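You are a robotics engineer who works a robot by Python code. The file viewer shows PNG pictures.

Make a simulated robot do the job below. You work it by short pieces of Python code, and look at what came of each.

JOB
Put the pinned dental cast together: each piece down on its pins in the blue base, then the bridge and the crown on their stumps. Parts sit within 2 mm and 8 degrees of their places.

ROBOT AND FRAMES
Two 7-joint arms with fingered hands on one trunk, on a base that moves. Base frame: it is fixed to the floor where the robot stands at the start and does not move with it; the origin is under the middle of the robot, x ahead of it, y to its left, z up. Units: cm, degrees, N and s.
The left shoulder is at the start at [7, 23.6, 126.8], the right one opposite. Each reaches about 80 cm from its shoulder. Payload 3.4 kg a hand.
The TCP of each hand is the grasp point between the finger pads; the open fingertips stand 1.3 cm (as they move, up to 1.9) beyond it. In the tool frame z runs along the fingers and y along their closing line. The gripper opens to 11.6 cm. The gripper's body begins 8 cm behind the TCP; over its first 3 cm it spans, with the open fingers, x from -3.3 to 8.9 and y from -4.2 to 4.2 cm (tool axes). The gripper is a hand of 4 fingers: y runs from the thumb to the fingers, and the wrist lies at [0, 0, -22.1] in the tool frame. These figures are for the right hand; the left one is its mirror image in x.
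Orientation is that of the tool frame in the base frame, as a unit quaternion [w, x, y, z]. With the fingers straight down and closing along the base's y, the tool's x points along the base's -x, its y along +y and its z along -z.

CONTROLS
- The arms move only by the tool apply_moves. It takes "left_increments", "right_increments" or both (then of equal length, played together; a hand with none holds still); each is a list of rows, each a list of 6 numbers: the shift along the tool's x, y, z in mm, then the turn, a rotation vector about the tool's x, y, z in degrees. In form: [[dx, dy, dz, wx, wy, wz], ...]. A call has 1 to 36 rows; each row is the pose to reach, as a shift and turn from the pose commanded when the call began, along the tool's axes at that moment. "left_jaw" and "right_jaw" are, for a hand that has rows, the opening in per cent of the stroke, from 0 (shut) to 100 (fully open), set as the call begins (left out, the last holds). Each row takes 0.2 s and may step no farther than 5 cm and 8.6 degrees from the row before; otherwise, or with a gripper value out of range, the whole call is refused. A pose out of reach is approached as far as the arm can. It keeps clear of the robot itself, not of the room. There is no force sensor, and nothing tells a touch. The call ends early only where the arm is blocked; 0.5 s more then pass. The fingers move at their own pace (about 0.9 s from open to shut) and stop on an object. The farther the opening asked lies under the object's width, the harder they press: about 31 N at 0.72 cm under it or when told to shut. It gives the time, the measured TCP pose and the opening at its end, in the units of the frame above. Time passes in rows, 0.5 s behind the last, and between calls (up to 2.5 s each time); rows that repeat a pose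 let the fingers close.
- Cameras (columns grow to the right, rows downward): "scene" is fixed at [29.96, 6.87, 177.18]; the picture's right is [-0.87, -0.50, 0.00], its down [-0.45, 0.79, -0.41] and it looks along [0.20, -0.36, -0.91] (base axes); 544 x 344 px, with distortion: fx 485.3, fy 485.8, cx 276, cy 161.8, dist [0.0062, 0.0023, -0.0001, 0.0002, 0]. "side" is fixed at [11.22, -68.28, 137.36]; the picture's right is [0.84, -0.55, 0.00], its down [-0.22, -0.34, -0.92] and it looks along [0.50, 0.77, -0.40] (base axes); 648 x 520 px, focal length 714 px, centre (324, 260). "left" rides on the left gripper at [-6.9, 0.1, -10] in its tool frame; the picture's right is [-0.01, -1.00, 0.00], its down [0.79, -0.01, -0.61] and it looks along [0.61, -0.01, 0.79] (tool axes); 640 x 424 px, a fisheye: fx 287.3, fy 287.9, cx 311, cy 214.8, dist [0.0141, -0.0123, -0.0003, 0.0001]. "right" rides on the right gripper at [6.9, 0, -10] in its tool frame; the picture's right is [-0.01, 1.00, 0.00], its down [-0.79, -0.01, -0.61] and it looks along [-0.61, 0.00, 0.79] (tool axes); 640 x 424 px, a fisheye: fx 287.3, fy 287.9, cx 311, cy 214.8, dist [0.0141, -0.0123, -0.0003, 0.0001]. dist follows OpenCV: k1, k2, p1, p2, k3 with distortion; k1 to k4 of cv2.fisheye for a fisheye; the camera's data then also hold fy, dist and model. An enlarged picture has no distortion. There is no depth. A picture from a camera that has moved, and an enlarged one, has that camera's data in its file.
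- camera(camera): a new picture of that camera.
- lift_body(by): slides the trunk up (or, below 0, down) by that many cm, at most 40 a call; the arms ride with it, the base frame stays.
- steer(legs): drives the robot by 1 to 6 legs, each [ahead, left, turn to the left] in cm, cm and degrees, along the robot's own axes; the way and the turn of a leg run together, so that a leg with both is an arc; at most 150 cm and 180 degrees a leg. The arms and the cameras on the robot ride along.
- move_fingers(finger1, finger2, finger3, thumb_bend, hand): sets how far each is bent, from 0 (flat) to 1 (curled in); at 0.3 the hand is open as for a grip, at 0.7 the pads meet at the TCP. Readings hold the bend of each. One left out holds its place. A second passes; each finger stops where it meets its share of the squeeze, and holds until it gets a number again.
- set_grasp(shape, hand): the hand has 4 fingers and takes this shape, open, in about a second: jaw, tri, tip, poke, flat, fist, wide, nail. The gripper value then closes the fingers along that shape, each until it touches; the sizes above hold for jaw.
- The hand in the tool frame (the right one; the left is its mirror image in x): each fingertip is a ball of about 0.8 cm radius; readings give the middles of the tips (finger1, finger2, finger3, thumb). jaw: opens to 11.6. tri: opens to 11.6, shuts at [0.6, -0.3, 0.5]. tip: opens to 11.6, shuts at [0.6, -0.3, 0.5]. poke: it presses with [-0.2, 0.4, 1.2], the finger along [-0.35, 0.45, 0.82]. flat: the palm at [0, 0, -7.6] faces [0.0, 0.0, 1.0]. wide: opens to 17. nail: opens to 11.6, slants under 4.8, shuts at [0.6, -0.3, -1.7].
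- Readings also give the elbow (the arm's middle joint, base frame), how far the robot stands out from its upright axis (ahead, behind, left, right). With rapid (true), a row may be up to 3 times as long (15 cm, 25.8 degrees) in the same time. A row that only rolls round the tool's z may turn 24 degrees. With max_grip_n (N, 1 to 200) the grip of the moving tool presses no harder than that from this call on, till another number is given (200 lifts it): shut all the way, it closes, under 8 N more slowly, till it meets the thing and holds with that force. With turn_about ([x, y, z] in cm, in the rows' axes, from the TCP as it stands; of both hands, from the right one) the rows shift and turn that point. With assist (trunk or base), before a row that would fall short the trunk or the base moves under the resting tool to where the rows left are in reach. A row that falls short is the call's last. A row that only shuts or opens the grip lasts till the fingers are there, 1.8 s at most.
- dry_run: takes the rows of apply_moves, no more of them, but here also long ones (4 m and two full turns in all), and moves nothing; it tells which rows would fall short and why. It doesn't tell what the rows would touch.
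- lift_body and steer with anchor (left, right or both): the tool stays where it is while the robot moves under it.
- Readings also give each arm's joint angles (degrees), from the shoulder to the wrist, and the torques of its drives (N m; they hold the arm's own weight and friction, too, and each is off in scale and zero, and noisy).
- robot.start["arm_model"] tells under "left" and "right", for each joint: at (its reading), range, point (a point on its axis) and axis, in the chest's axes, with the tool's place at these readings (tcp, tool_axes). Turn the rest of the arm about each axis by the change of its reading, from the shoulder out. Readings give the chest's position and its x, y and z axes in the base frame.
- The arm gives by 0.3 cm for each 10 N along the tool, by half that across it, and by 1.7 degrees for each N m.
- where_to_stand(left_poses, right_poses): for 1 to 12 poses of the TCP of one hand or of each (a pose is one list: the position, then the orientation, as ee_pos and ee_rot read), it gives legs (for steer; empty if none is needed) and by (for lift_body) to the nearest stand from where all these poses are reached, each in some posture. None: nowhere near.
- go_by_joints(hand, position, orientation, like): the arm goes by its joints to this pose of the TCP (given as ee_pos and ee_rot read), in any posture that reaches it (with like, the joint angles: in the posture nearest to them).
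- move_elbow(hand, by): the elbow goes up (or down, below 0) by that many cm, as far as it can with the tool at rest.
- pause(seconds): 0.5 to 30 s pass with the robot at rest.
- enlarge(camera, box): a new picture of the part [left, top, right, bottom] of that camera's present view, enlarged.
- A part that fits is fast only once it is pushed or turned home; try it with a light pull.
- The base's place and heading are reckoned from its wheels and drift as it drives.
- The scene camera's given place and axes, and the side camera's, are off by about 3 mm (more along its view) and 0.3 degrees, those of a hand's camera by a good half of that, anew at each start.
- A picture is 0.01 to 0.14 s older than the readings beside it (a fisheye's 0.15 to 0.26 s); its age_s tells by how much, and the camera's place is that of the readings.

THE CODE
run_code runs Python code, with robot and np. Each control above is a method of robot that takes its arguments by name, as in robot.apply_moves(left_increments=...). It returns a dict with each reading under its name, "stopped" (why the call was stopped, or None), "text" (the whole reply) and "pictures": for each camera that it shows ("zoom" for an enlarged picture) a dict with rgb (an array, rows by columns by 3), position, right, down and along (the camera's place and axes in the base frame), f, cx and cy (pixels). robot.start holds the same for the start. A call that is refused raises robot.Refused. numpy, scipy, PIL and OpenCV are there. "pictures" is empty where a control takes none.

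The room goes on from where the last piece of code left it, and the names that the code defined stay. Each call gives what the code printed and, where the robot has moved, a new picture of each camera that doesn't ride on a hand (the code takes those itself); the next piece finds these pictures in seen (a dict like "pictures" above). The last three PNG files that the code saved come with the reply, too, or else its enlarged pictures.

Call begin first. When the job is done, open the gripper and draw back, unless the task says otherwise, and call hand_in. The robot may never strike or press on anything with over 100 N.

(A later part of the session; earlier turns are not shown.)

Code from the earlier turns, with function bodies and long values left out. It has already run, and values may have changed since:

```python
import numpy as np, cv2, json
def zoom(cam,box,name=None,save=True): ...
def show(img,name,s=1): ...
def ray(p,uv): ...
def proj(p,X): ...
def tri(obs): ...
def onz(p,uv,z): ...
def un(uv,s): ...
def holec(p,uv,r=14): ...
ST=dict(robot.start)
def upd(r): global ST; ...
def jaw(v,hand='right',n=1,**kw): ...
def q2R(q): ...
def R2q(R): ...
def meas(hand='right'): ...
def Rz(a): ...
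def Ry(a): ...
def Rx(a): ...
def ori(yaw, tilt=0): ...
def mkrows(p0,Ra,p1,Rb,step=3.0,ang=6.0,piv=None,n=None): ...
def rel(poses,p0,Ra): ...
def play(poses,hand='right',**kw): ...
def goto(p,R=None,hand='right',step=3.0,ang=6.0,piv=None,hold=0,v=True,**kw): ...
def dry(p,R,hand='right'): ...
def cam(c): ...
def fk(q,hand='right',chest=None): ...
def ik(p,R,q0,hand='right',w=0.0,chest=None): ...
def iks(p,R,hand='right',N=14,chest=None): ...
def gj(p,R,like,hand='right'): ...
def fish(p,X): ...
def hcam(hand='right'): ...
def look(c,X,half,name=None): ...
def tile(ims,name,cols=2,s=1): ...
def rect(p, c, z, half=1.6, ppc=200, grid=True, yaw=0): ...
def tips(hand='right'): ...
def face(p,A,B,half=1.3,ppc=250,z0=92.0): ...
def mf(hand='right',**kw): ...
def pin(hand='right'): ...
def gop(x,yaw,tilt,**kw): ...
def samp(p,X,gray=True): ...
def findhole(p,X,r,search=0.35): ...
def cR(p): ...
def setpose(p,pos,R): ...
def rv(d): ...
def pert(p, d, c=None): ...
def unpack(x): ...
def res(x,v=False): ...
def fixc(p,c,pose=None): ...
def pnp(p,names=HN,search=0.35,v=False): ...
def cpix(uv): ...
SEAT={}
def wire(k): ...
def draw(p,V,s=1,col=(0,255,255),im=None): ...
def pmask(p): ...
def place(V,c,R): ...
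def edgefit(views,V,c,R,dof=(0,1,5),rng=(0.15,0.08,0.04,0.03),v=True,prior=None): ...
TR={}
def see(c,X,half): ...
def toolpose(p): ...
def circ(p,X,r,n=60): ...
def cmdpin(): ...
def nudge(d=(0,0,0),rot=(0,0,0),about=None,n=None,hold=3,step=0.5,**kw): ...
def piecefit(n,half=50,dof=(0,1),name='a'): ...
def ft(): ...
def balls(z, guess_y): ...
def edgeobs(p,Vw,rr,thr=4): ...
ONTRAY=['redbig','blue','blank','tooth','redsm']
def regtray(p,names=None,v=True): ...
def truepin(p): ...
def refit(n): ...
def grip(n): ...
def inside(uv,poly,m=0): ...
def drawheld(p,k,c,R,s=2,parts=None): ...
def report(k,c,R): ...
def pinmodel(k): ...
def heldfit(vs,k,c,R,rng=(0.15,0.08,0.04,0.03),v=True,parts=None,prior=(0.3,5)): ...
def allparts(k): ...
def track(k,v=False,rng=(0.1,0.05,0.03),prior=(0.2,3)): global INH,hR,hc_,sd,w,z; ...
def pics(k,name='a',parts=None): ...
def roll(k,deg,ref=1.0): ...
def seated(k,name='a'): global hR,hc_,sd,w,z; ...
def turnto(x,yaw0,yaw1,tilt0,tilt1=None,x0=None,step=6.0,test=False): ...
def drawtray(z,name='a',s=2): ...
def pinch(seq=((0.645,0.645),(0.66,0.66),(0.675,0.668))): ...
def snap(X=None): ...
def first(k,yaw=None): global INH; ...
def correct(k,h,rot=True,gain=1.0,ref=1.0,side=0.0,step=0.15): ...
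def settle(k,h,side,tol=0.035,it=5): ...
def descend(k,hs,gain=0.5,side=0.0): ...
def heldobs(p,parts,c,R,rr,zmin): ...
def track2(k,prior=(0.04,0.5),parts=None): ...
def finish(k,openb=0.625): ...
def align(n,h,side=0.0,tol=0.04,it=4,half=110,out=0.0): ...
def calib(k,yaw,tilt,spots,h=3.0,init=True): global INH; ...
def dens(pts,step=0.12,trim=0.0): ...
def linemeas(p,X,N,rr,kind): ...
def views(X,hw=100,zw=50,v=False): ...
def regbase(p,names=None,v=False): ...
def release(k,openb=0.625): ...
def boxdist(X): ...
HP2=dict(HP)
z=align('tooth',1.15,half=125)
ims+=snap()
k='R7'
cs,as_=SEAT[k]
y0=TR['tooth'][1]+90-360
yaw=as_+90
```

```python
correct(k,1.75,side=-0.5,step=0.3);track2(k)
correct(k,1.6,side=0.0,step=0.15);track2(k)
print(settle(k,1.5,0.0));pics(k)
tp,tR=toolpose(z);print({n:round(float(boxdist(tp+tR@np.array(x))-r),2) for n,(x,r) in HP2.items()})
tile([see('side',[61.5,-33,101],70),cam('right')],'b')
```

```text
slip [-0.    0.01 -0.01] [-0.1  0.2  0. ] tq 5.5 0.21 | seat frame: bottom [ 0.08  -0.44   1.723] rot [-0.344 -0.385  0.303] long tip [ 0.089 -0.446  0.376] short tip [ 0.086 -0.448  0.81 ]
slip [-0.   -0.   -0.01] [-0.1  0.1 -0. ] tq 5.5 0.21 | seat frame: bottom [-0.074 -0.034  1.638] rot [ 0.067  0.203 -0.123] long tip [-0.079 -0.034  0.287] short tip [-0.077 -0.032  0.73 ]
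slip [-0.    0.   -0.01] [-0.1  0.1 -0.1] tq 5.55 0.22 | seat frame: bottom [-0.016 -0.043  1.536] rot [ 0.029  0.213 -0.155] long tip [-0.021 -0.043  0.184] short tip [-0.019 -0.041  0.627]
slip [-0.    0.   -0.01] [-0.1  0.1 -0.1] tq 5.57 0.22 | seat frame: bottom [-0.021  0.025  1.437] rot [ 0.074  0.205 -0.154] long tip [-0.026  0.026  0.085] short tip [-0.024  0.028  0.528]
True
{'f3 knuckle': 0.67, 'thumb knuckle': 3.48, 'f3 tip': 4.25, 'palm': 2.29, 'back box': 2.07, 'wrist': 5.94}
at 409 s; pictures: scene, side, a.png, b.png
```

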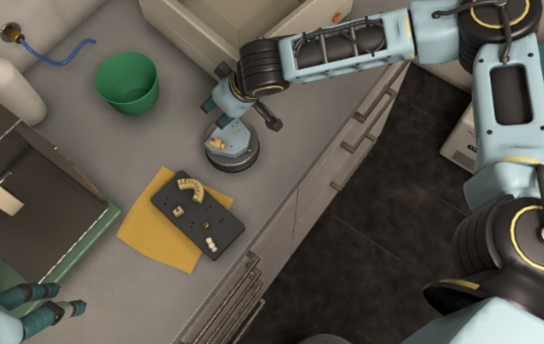

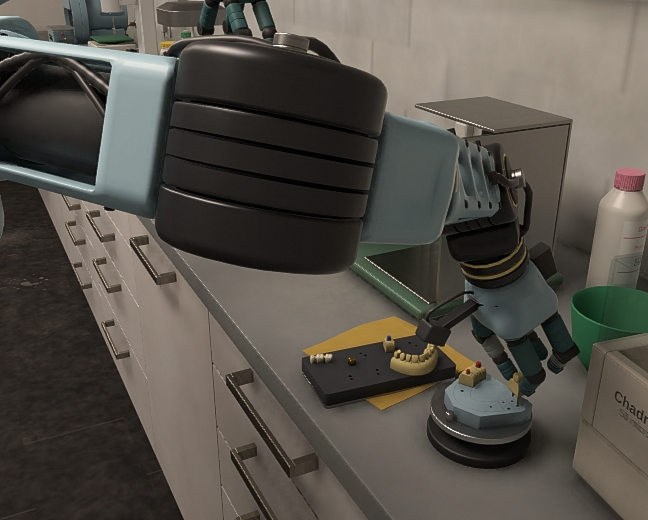

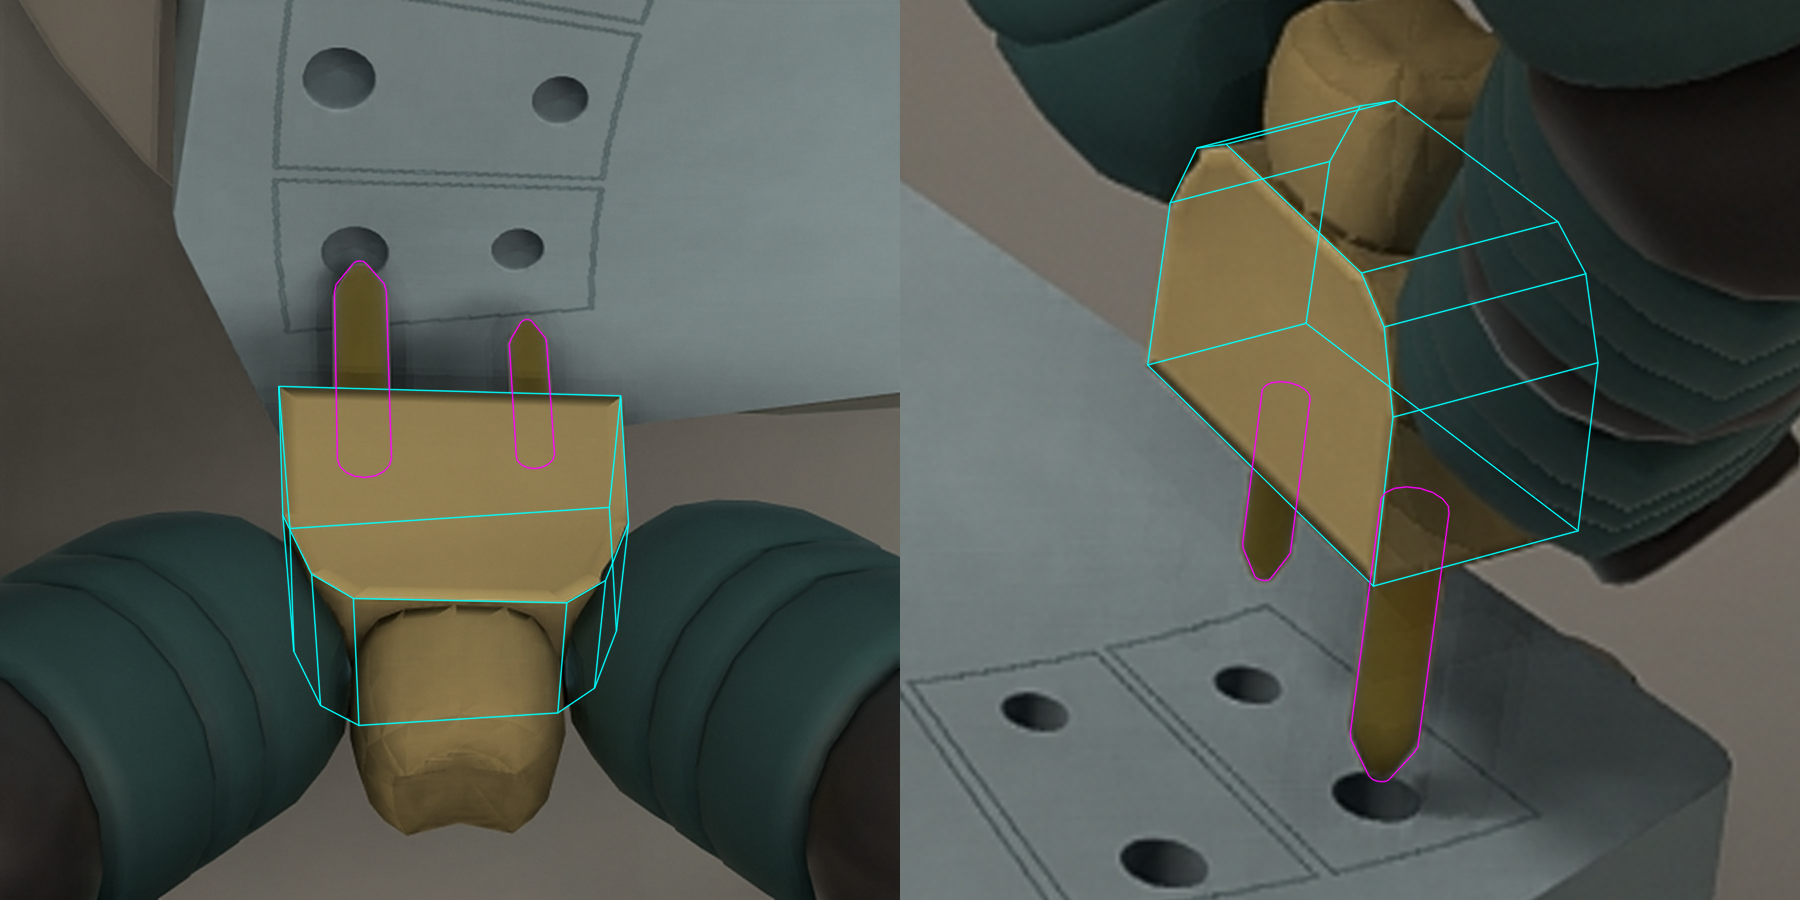

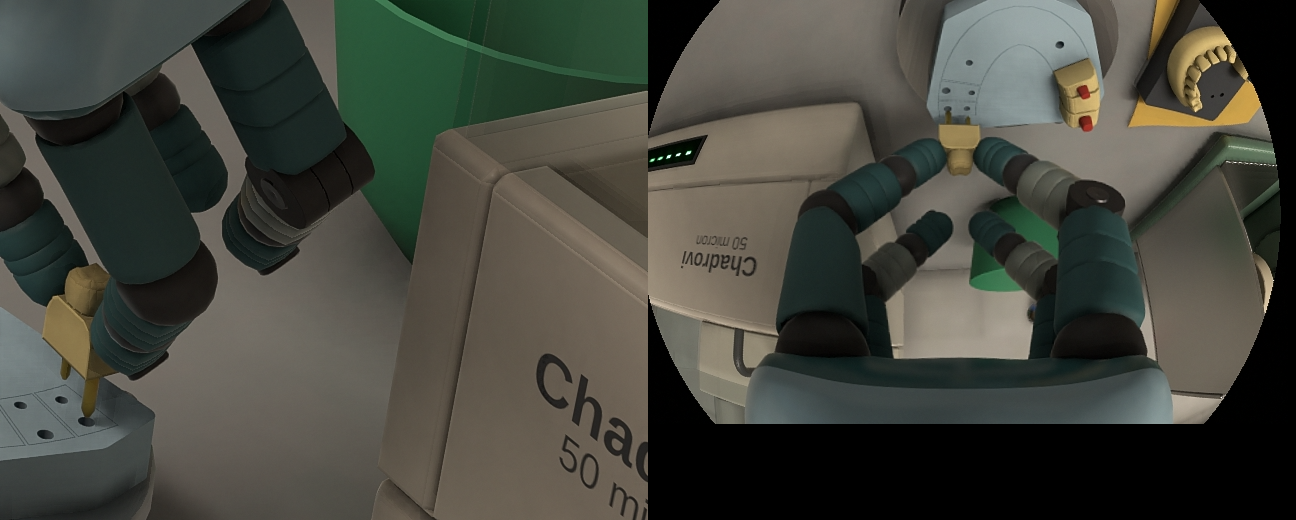

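```python
ok=descend(k,[1.2,0.97,0.72,0.45,0.2],gain=0.5,side=0.0);pics(k,'b')
if ok: finish(k)
```

```text
slip [-0.    0.01 -0.02] [-0.2  0.1 -0. ] tq 5.52 0.21 | seat frame: bottom [0.039 0.019 1.231] rot [-0.02   0.147 -0.108] long tip [ 0.035  0.017 -0.12 ] short tip [0.036 0.019 0.322]
slip [ 0.01  0.01 -0.02] [-0.3 -0.5  0.1] tq 5.55 0.25 | seat frame: bottom [-0.033  0.012  0.939] rot [-0.103 -0.382  0.019] long tip [-0.024  0.01  -0.408] short tip [-0.027  0.011  0.026]
slip [-0.    0.01 -0.02] [-0.1  0.2  0.1] tq 5.48 0.21 | seat frame: bottom [0.007 0.007 0.727] rot [0.095 0.305 0.006] long tip [-0.     0.01  -0.625] short tip [ 0.002  0.009 -0.18 ]
slip [-0.    0.01 -0.02] [-0.1  0.2  0.2] tq 5.49 0.2 | seat frame: bottom [0.004 0.001 0.378] rot [0.102 0.245 0.108] long tip [-0.002  0.004 -0.974] short tip [ 0.     0.002 -0.53 ]
slip [-0.    0.01 -0.02] [-0.1  0.2  0.2] tq 5.47 0.21 | seat frame: bottom [ 0.001 -0.021  0.21 ] rot [0.133 0.255 0.074] long tip [-0.005 -0.017 -1.142] short tip [-0.003 -0.019 -0.698]
slip [ 0.   -0.01 -0.02] [-0.1  0.   0. ] tq 5.45 0.22 | seat frame: bottom [-0.001  0.026  0.024] rot [ 0.115  0.117 -0.075] long tip [-0.004  0.028 -1.327] short tip [-0.003  0.028 -0.885]
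slip [ 0. -0.  0.] [-0.1  0.1  0. ] tq 5.44 0.2 | seat frame: bottom [-0.001  0.027  0.044] rot [ 0.117  0.173 -0.086] long tip [-0.006  0.029 -1.308] short tip [-0.004  0.029 -0.865]
slip [-0.01  0.01  0.02] [-0.  0.  0.] tq 4.65 -0.02 | seat frame: bottom [0.011 0.014 0.02 ] rot [ 0.144  0.079 -0.114] long tip [ 0.01   0.016 -1.331] short tip [ 0.01   0.017 -0.89 ]
{'finger1': 0.625, 'thumb_bend': 0.625} w 2.53 [[1.79, 2.03, 0.63], [-1.88, 1.15, 0.58], [-1.9, -1.25, 0.46], [1.91, -2.07, 0.52]] [0.62, 0.68, 0.68, 0.61]
tips [1.79, 2.03, 0.63] [1.94, -1.98, 0.39] pin [ 60.09  -28.474  96.526] err [ 0.036  0.008 -0.062] tq [8.96, -0.74, 5.41, -0.09, -0.2, 0.2, -0.05]
heldfit [[(88, 0.0)], [(65, -0.0)]] med 0.0032
seat frame: bottom [ 0.005  0.029 -0.006] rot [0.305 0.501 0.396] long tip [-0.006  0.039 -1.359] short tip [-0.002  0.031 -0.912]
at 429 s; pictures: scene, side, b.png, a.png
```

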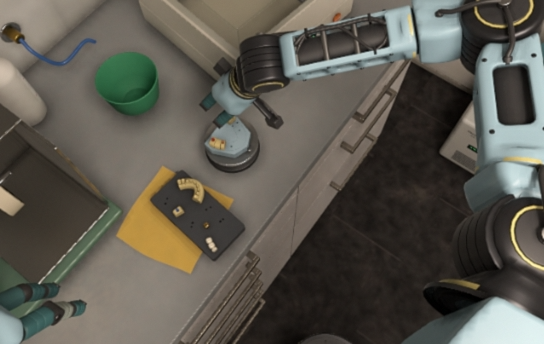

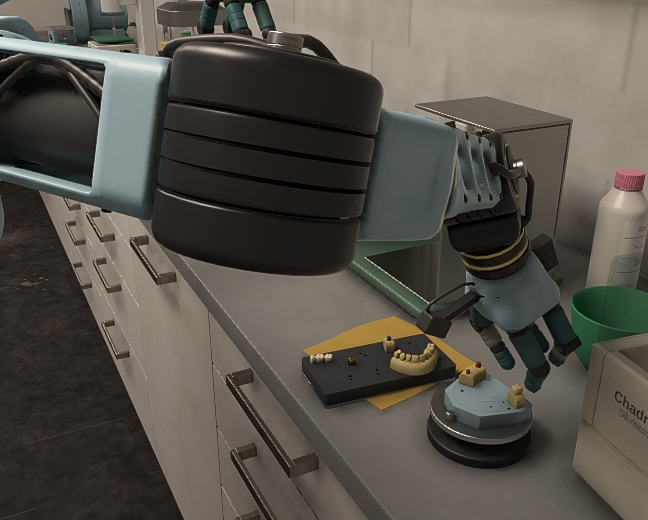

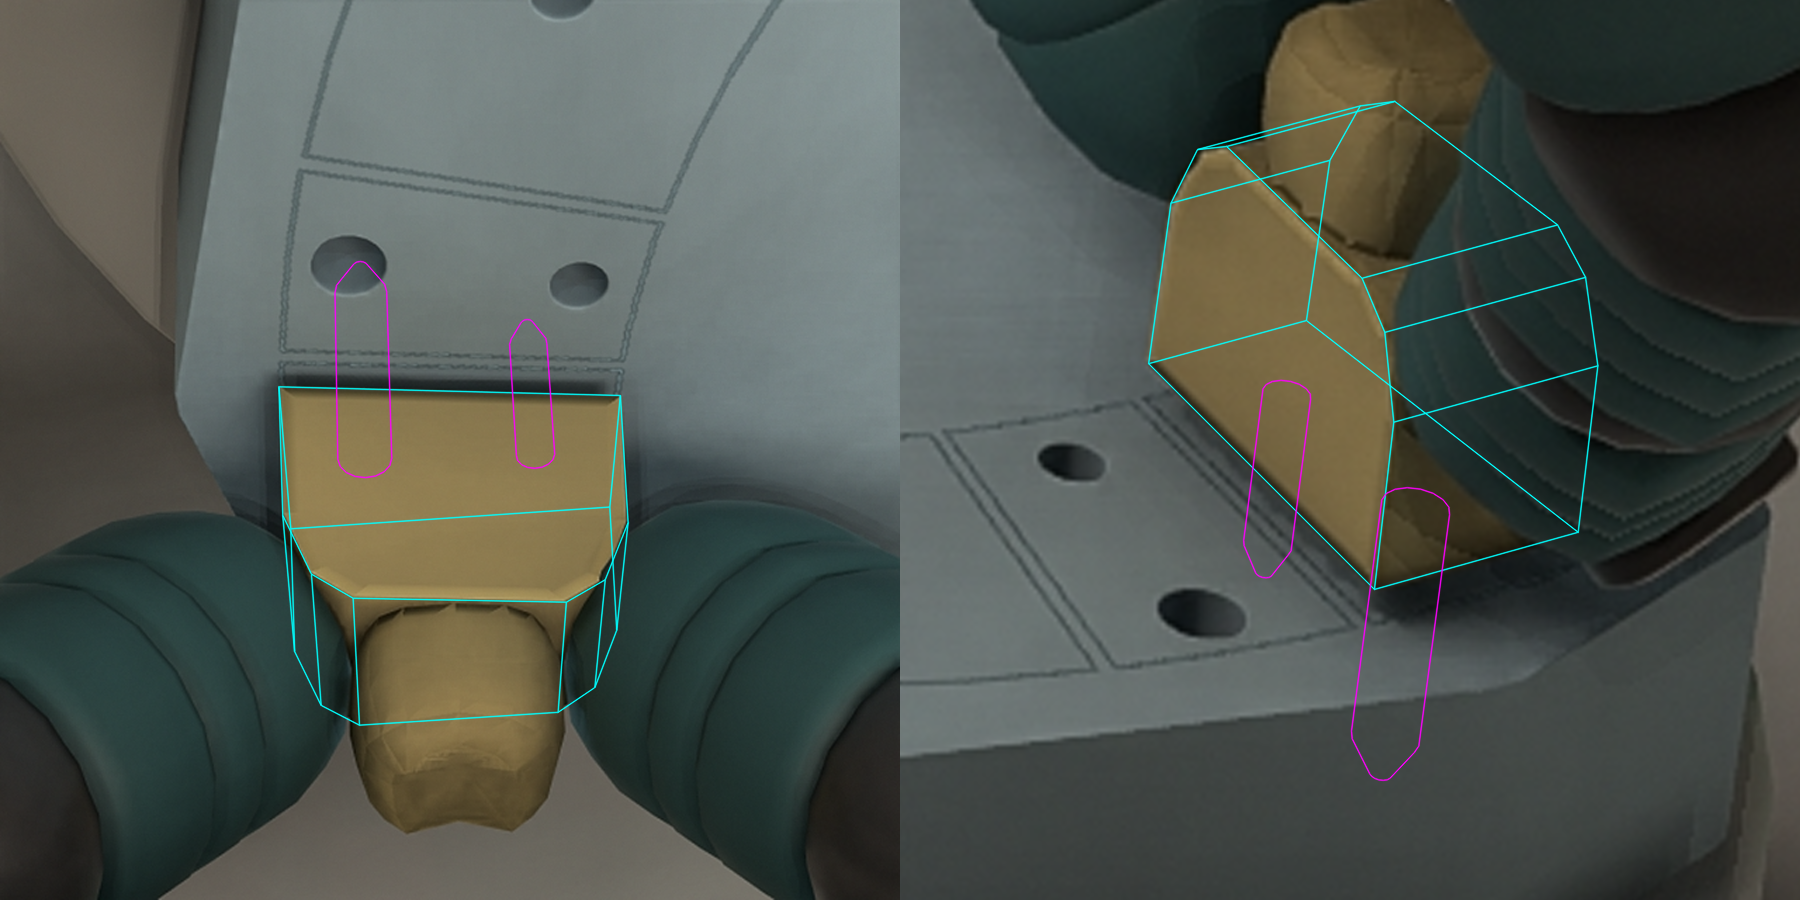

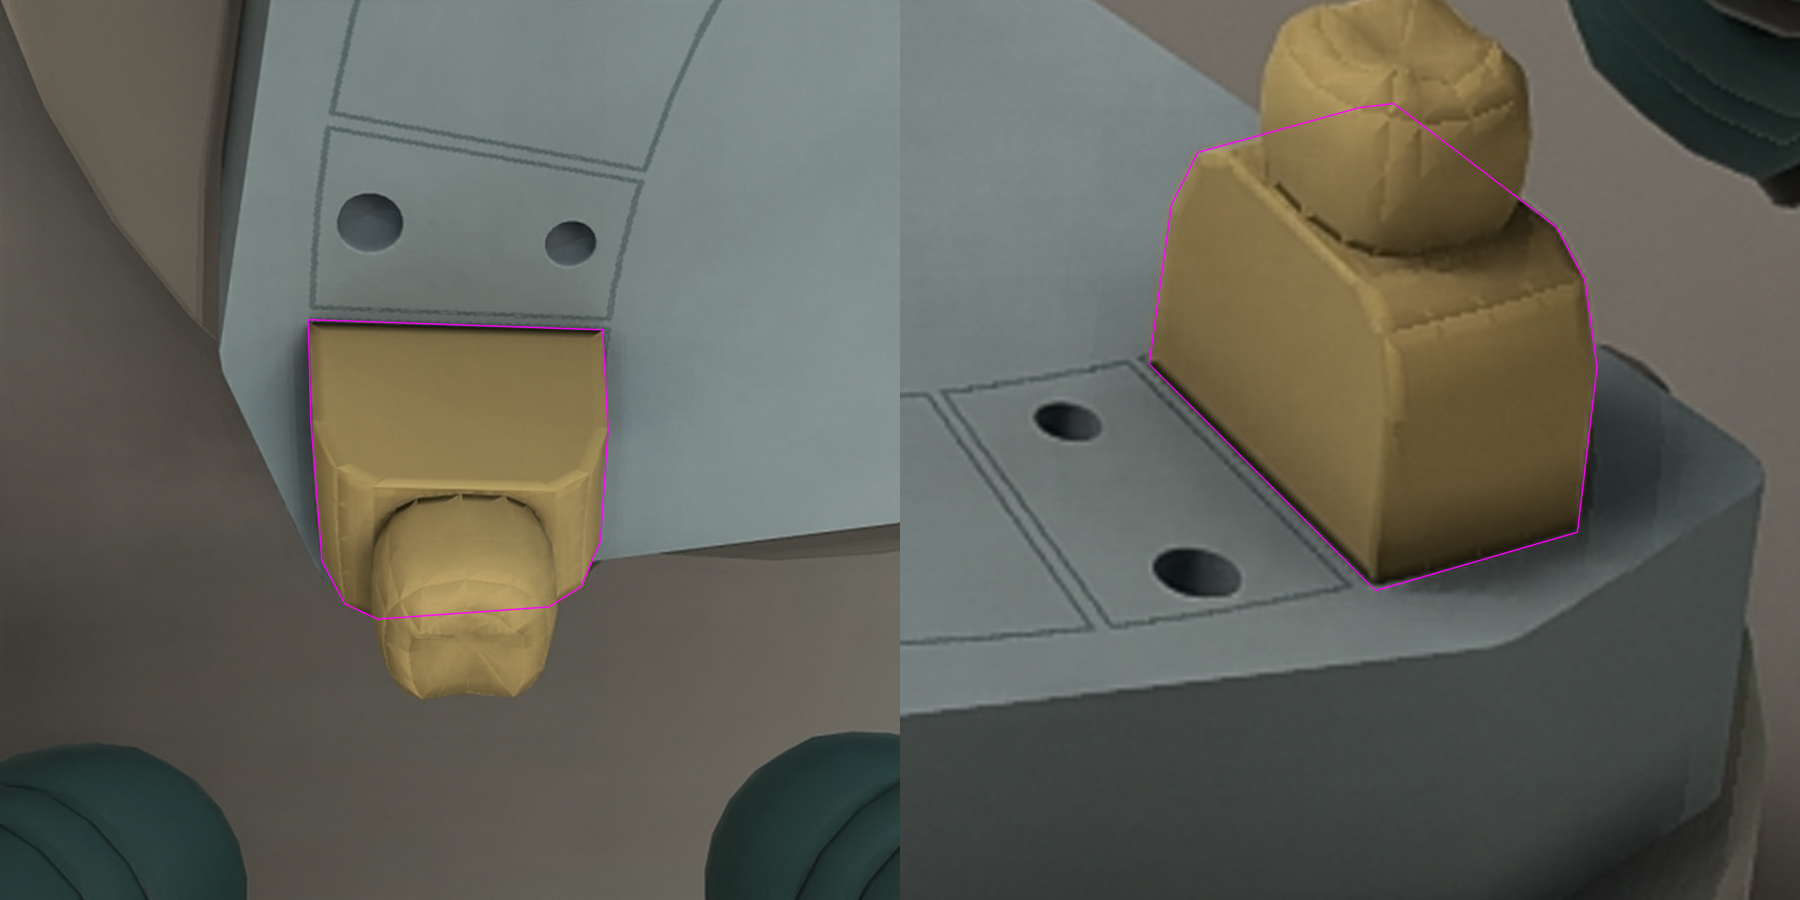

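```python
nudge((-1,0.5,2),step=1,hold=0)
c,a=TR['blue'];gop([57,-16,100.5],a+90,27,step=2,v=False)
gop(c+[0,0,6],a+90,27,step=2,v=False);gop(c+[0,0,2.8],a+90,27,hold=3,step=1.0)
z=align('blue',2.8,it=2,half=70);nudge((0,0,-1.4),step=0.3);z=align('blue',1.15,half=70);drawtray(z,'b',1.5)
show(see('side',c+[0,0,1],54),'a',1.5)
```

```text
right at [60.86 -9.1  96.05] err [0.143 0.206 0.009] [-0.011  0.006  0.007] q [86.1, 39.3, -108.4, 105.5, 52.7, -73.0, 9.3]
pinch in piece frame [-0.179 -0.094  2.827] read h 2.81 tq6 -0.1
pinch in piece frame [ 0.02  -0.017  2.864] read h 2.83 tq6 -0.09
pinch in piece frame [ 0.02 -0.03  1.41] read h 1.37 tq6 -0.1
pinch in piece frame [0.016 0.018 1.045] read h 0.97 tq6 -0.1
pinch in piece frame [ 0.004 -0.021  1.19 ] read h 1.12 tq6 -0.1
pinch in piece frame [ 0.003 -0.02   1.186] read h 1.12 tq6 -0.1
at 443 s; pictures: scene, side, b.png, a.png
```

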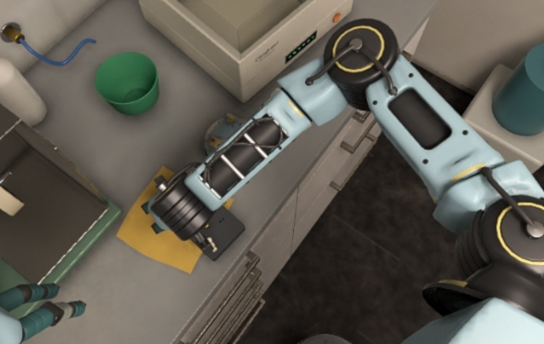

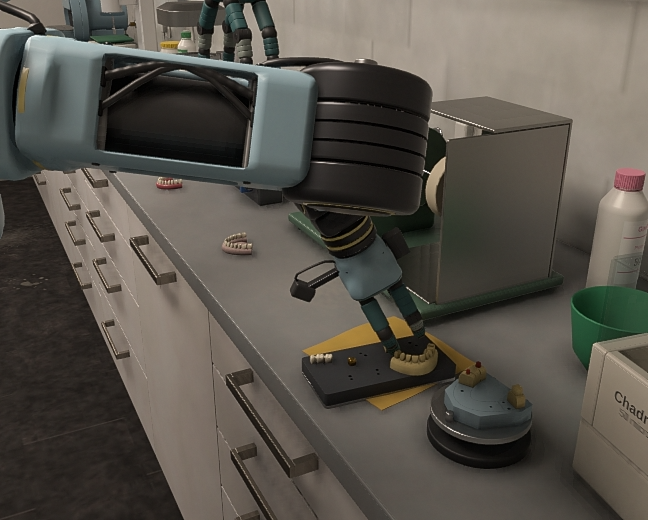

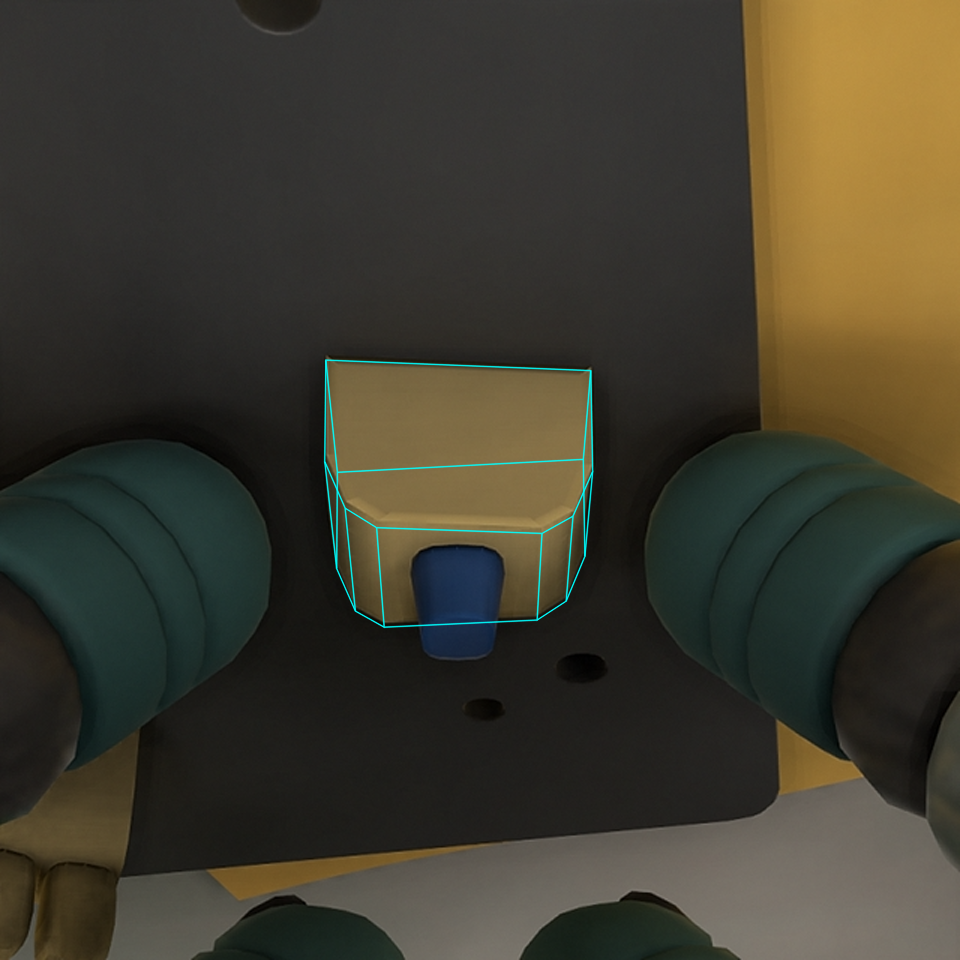

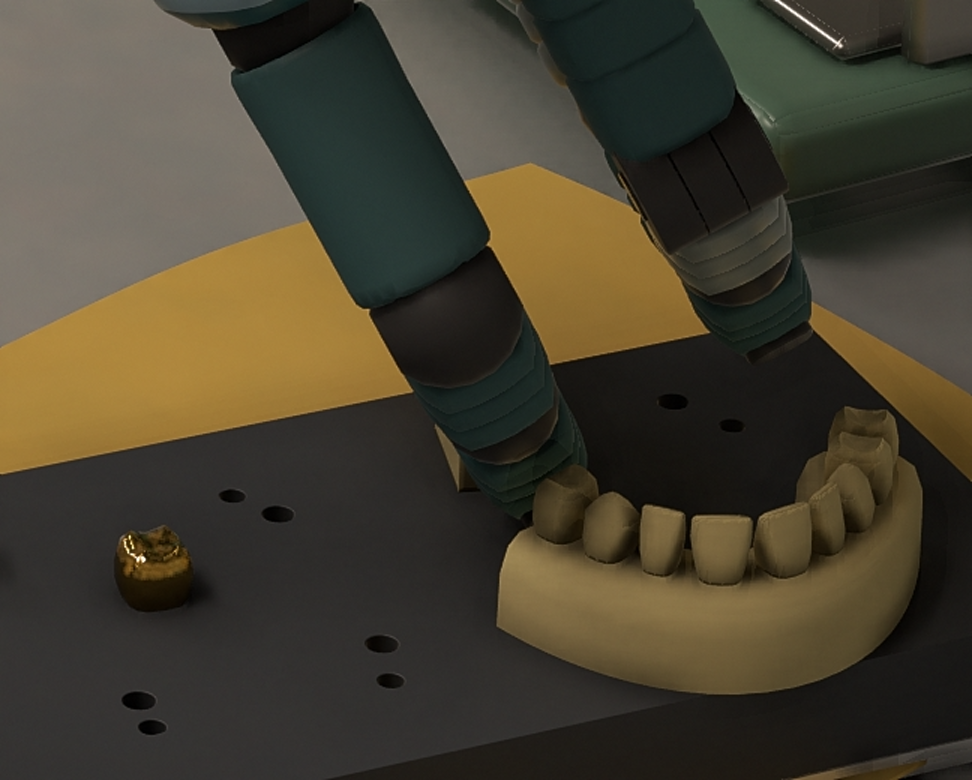

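```python
pinch();ims=snap();nudge((0,0,0.4),step=0.1);ft();ims+=snap();nudge((0,0,0.7),step=0.12);nudge((0,0,1.3),step=0.2);ims+=snap()
tile(ims[0::2]+ims[1::2],'a',3)
```

```text
tips [1.89, 1.34, 0.52] [1.76, -1.39, 0.4] pin [59.429 -8.749 93.209] err [0.011 0.167 0.011] tq [10.15, -0.62, 4.46, 0.64, -0.09, -0.1, -0.02]
tips [1.89, 1.34, 0.52] [1.94, -1.39, 0.53] pin [59.429 -8.889 93.459] err [ 0.011  0.027 -0.139] tq [11.47, -0.07, 5.16, 0.32, -0.33, -0.07, -0.04]
at 453 s; pictures: scene, side, a.png
```

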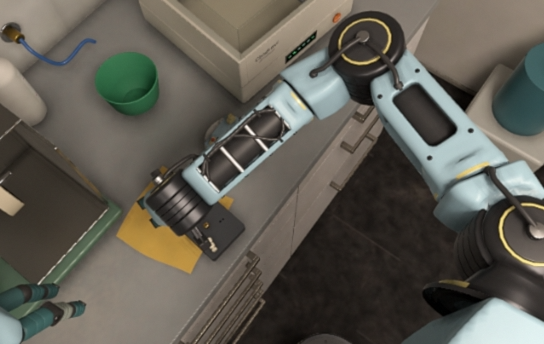

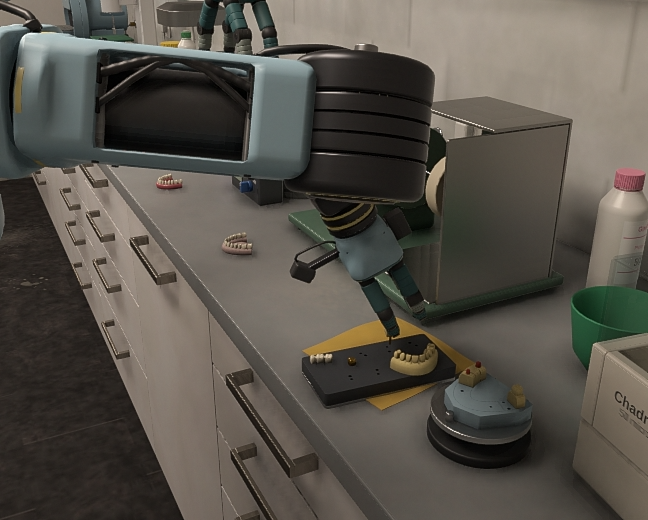

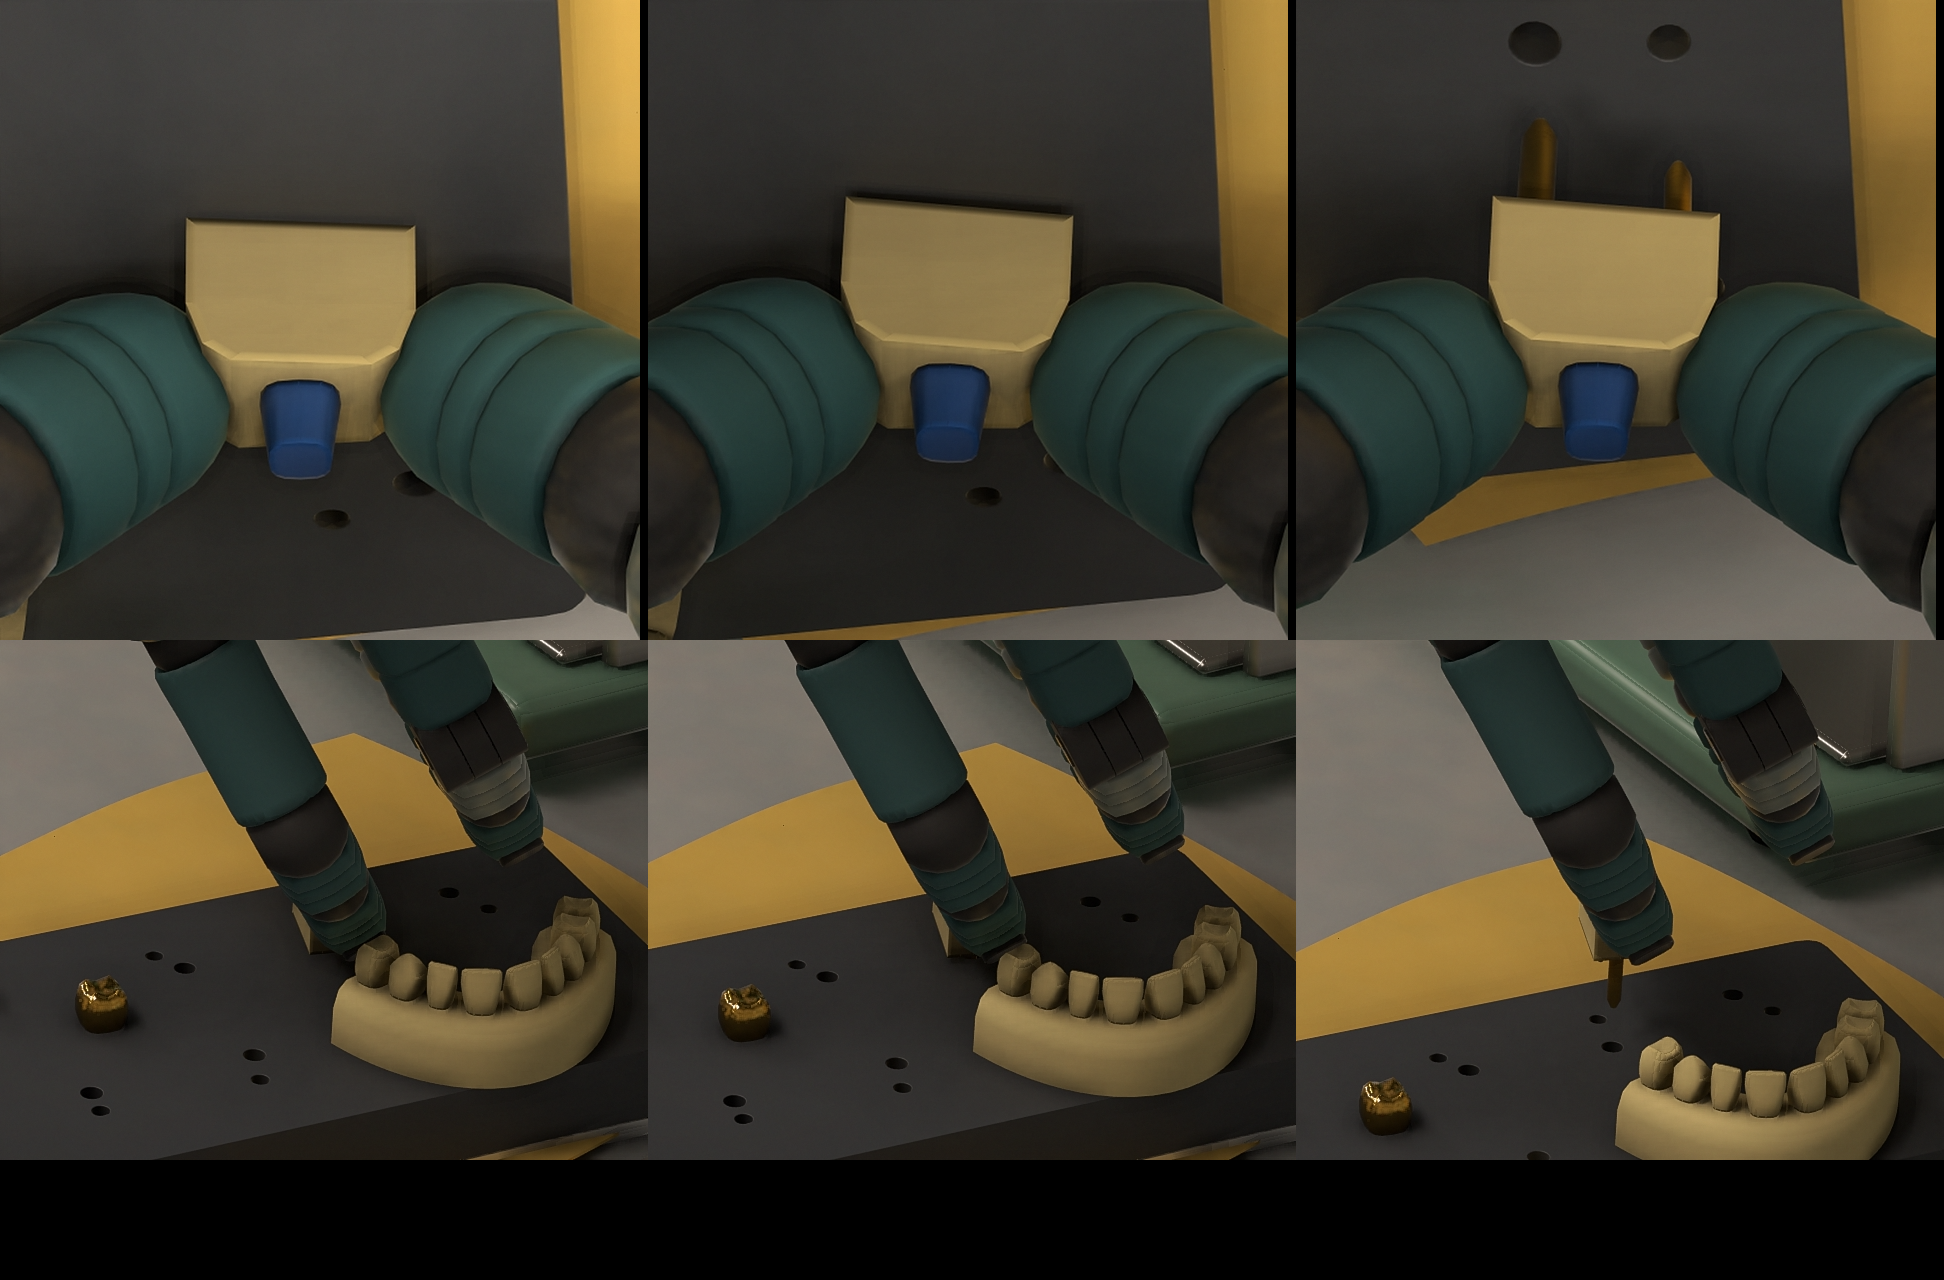

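```python
ONTRAY.remove('blue');k='R6';cs,as_=SEAT[k];yaw=as_+90
nudge((0,0,4.8),step=0.8,hold=0)
gop([56,-16,100.4],yaw,27,step=1.0,v=False);gop([56,-26,100.4],yaw,27,step=1.0,v=False)
calib(k,yaw,27,[(56.3,-26.6),(57.0,-27.2),(57.5,-27.4)],h=3.15);pics(k)
```

```text
slip [ 0.047 -0.028 -0.14 ] [ 0.249  1.06  -0.923] tq 5.27 0.08 | seat frame: bottom [-0.636 -3.165  1.749] rot [ 0.19   1.132 -0.792] long tip [-0.663 -3.168  0.389] short tip [-0.654 -3.154  0.851]
heldfit [[(73, 0.003), (35, 0.006), (22, -0.001)], [(33, -0.008), (51, -0.004), (12, -0.008)]] med 0.0046
slip [ 0.    -0.001  0.002] [ 0.064  0.005 -0.038] tq 5.27 0.08 | seat frame: bottom [-0.636 -3.166  1.751] rot [ 0.255  1.139 -0.827] long tip [-0.663 -3.168  0.391] short tip [-0.654 -3.154  0.853]
heldfit [[(67, 0.004), (35, 0.004), (22, 0.0)], [(41, -0.005), (52, -0.004), (13, -0.009)]] med 0.005
slip [-0.001  0.003 -0.006] [ 0.083 -0.053  0.168] tq 5.28 0.1 | seat frame: bottom [-0.283 -2.35   1.772] rot [ 0.421  1.021 -0.668] long tip [-0.307 -2.346  0.412] short tip [-0.299 -2.336  0.872]
heldfit [[(67, 0.002), (35, 0.004), (22, 0.002)], [(45, -0.007), (51, -0.003), (14, -0.007)]] med 0.0044
slip [ 0.001  0.005 -0.006] [-0.189  0.053 -0.122] tq 5.38 0.1 | seat frame: bottom [-0.226 -1.779  1.768] rot [ 0.161  1.12  -0.811] long tip [-0.253 -1.783  0.407] short tip [-0.244 -1.769  0.869]
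at 466 s; pictures: scene, side, a.png
```

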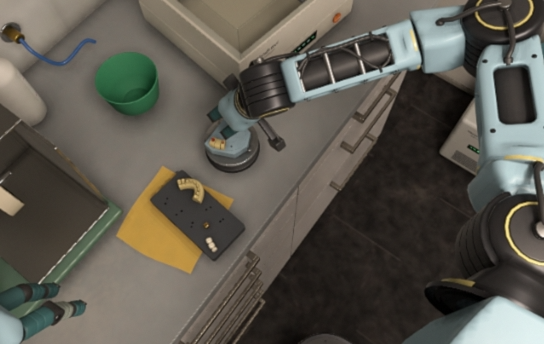

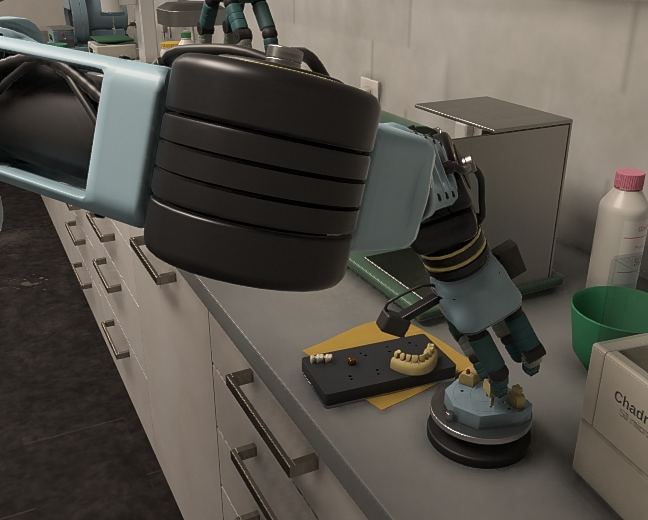

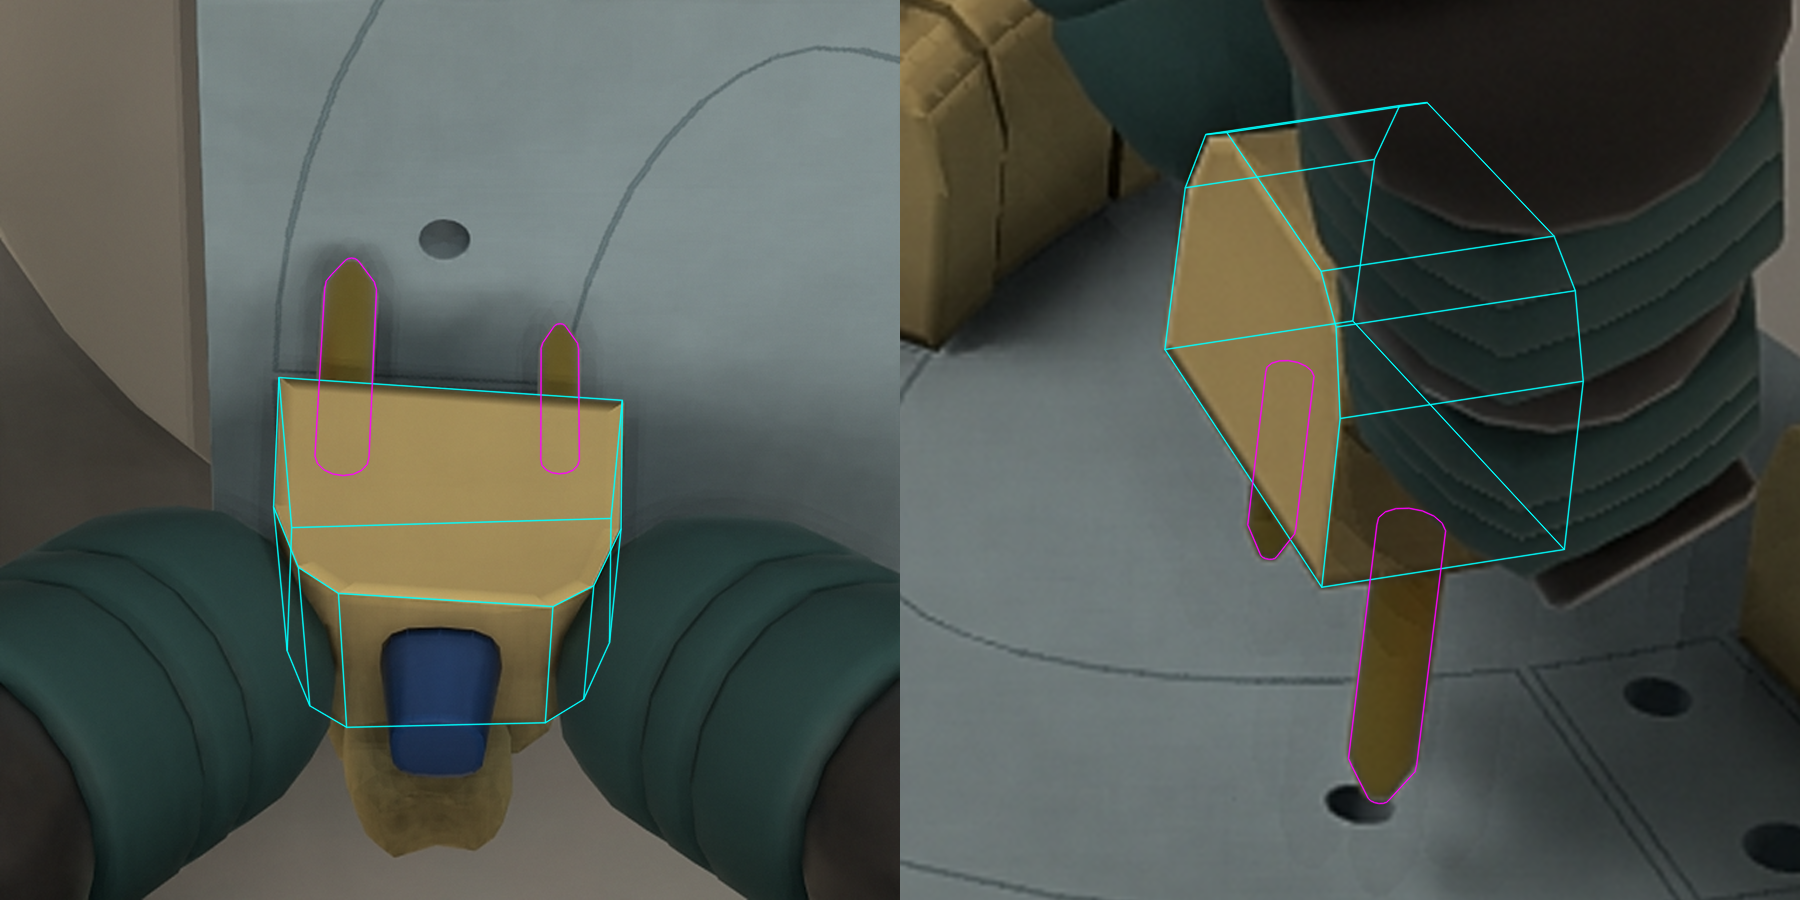

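```python
correct(k,1.7,side=-0.5,step=0.3);track2(k)
correct(k,1.6,side=-0.12,step=0.15);track2(k)
print(settle(k,1.5,-0.03));pics(k)
```

```text
slip [ 0.    0.   -0.01] [-0.2  0.  -0.2] tq 5.41 0.1 | seat frame: bottom [-0.056 -0.468  1.691] rot [ 0.138  0.426 -0.365] long tip [-0.066 -0.468  0.337] short tip [-0.063 -0.462  0.785]
slip [ 0.    0.   -0.01] [-0.1  0.1 -0.1] tq 5.41 0.1 | seat frame: bottom [-0.017 -0.208  1.538] rot [ 0.13  -0.23   0.252] long tip [-0.012 -0.203  0.19 ] short tip [-0.013 -0.209  0.625]
slip [-0.    0.   -0.01] [-0.2  0.1 -0.1] tq 5.42 0.1 | seat frame: bottom [ 0.03  -0.069  1.542] rot [ 0.06  -0.208  0.248] long tip [ 0.035 -0.065  0.194] short tip [ 0.033 -0.07   0.63 ]
True
at 472 s; pictures: scene, side, a.png
```

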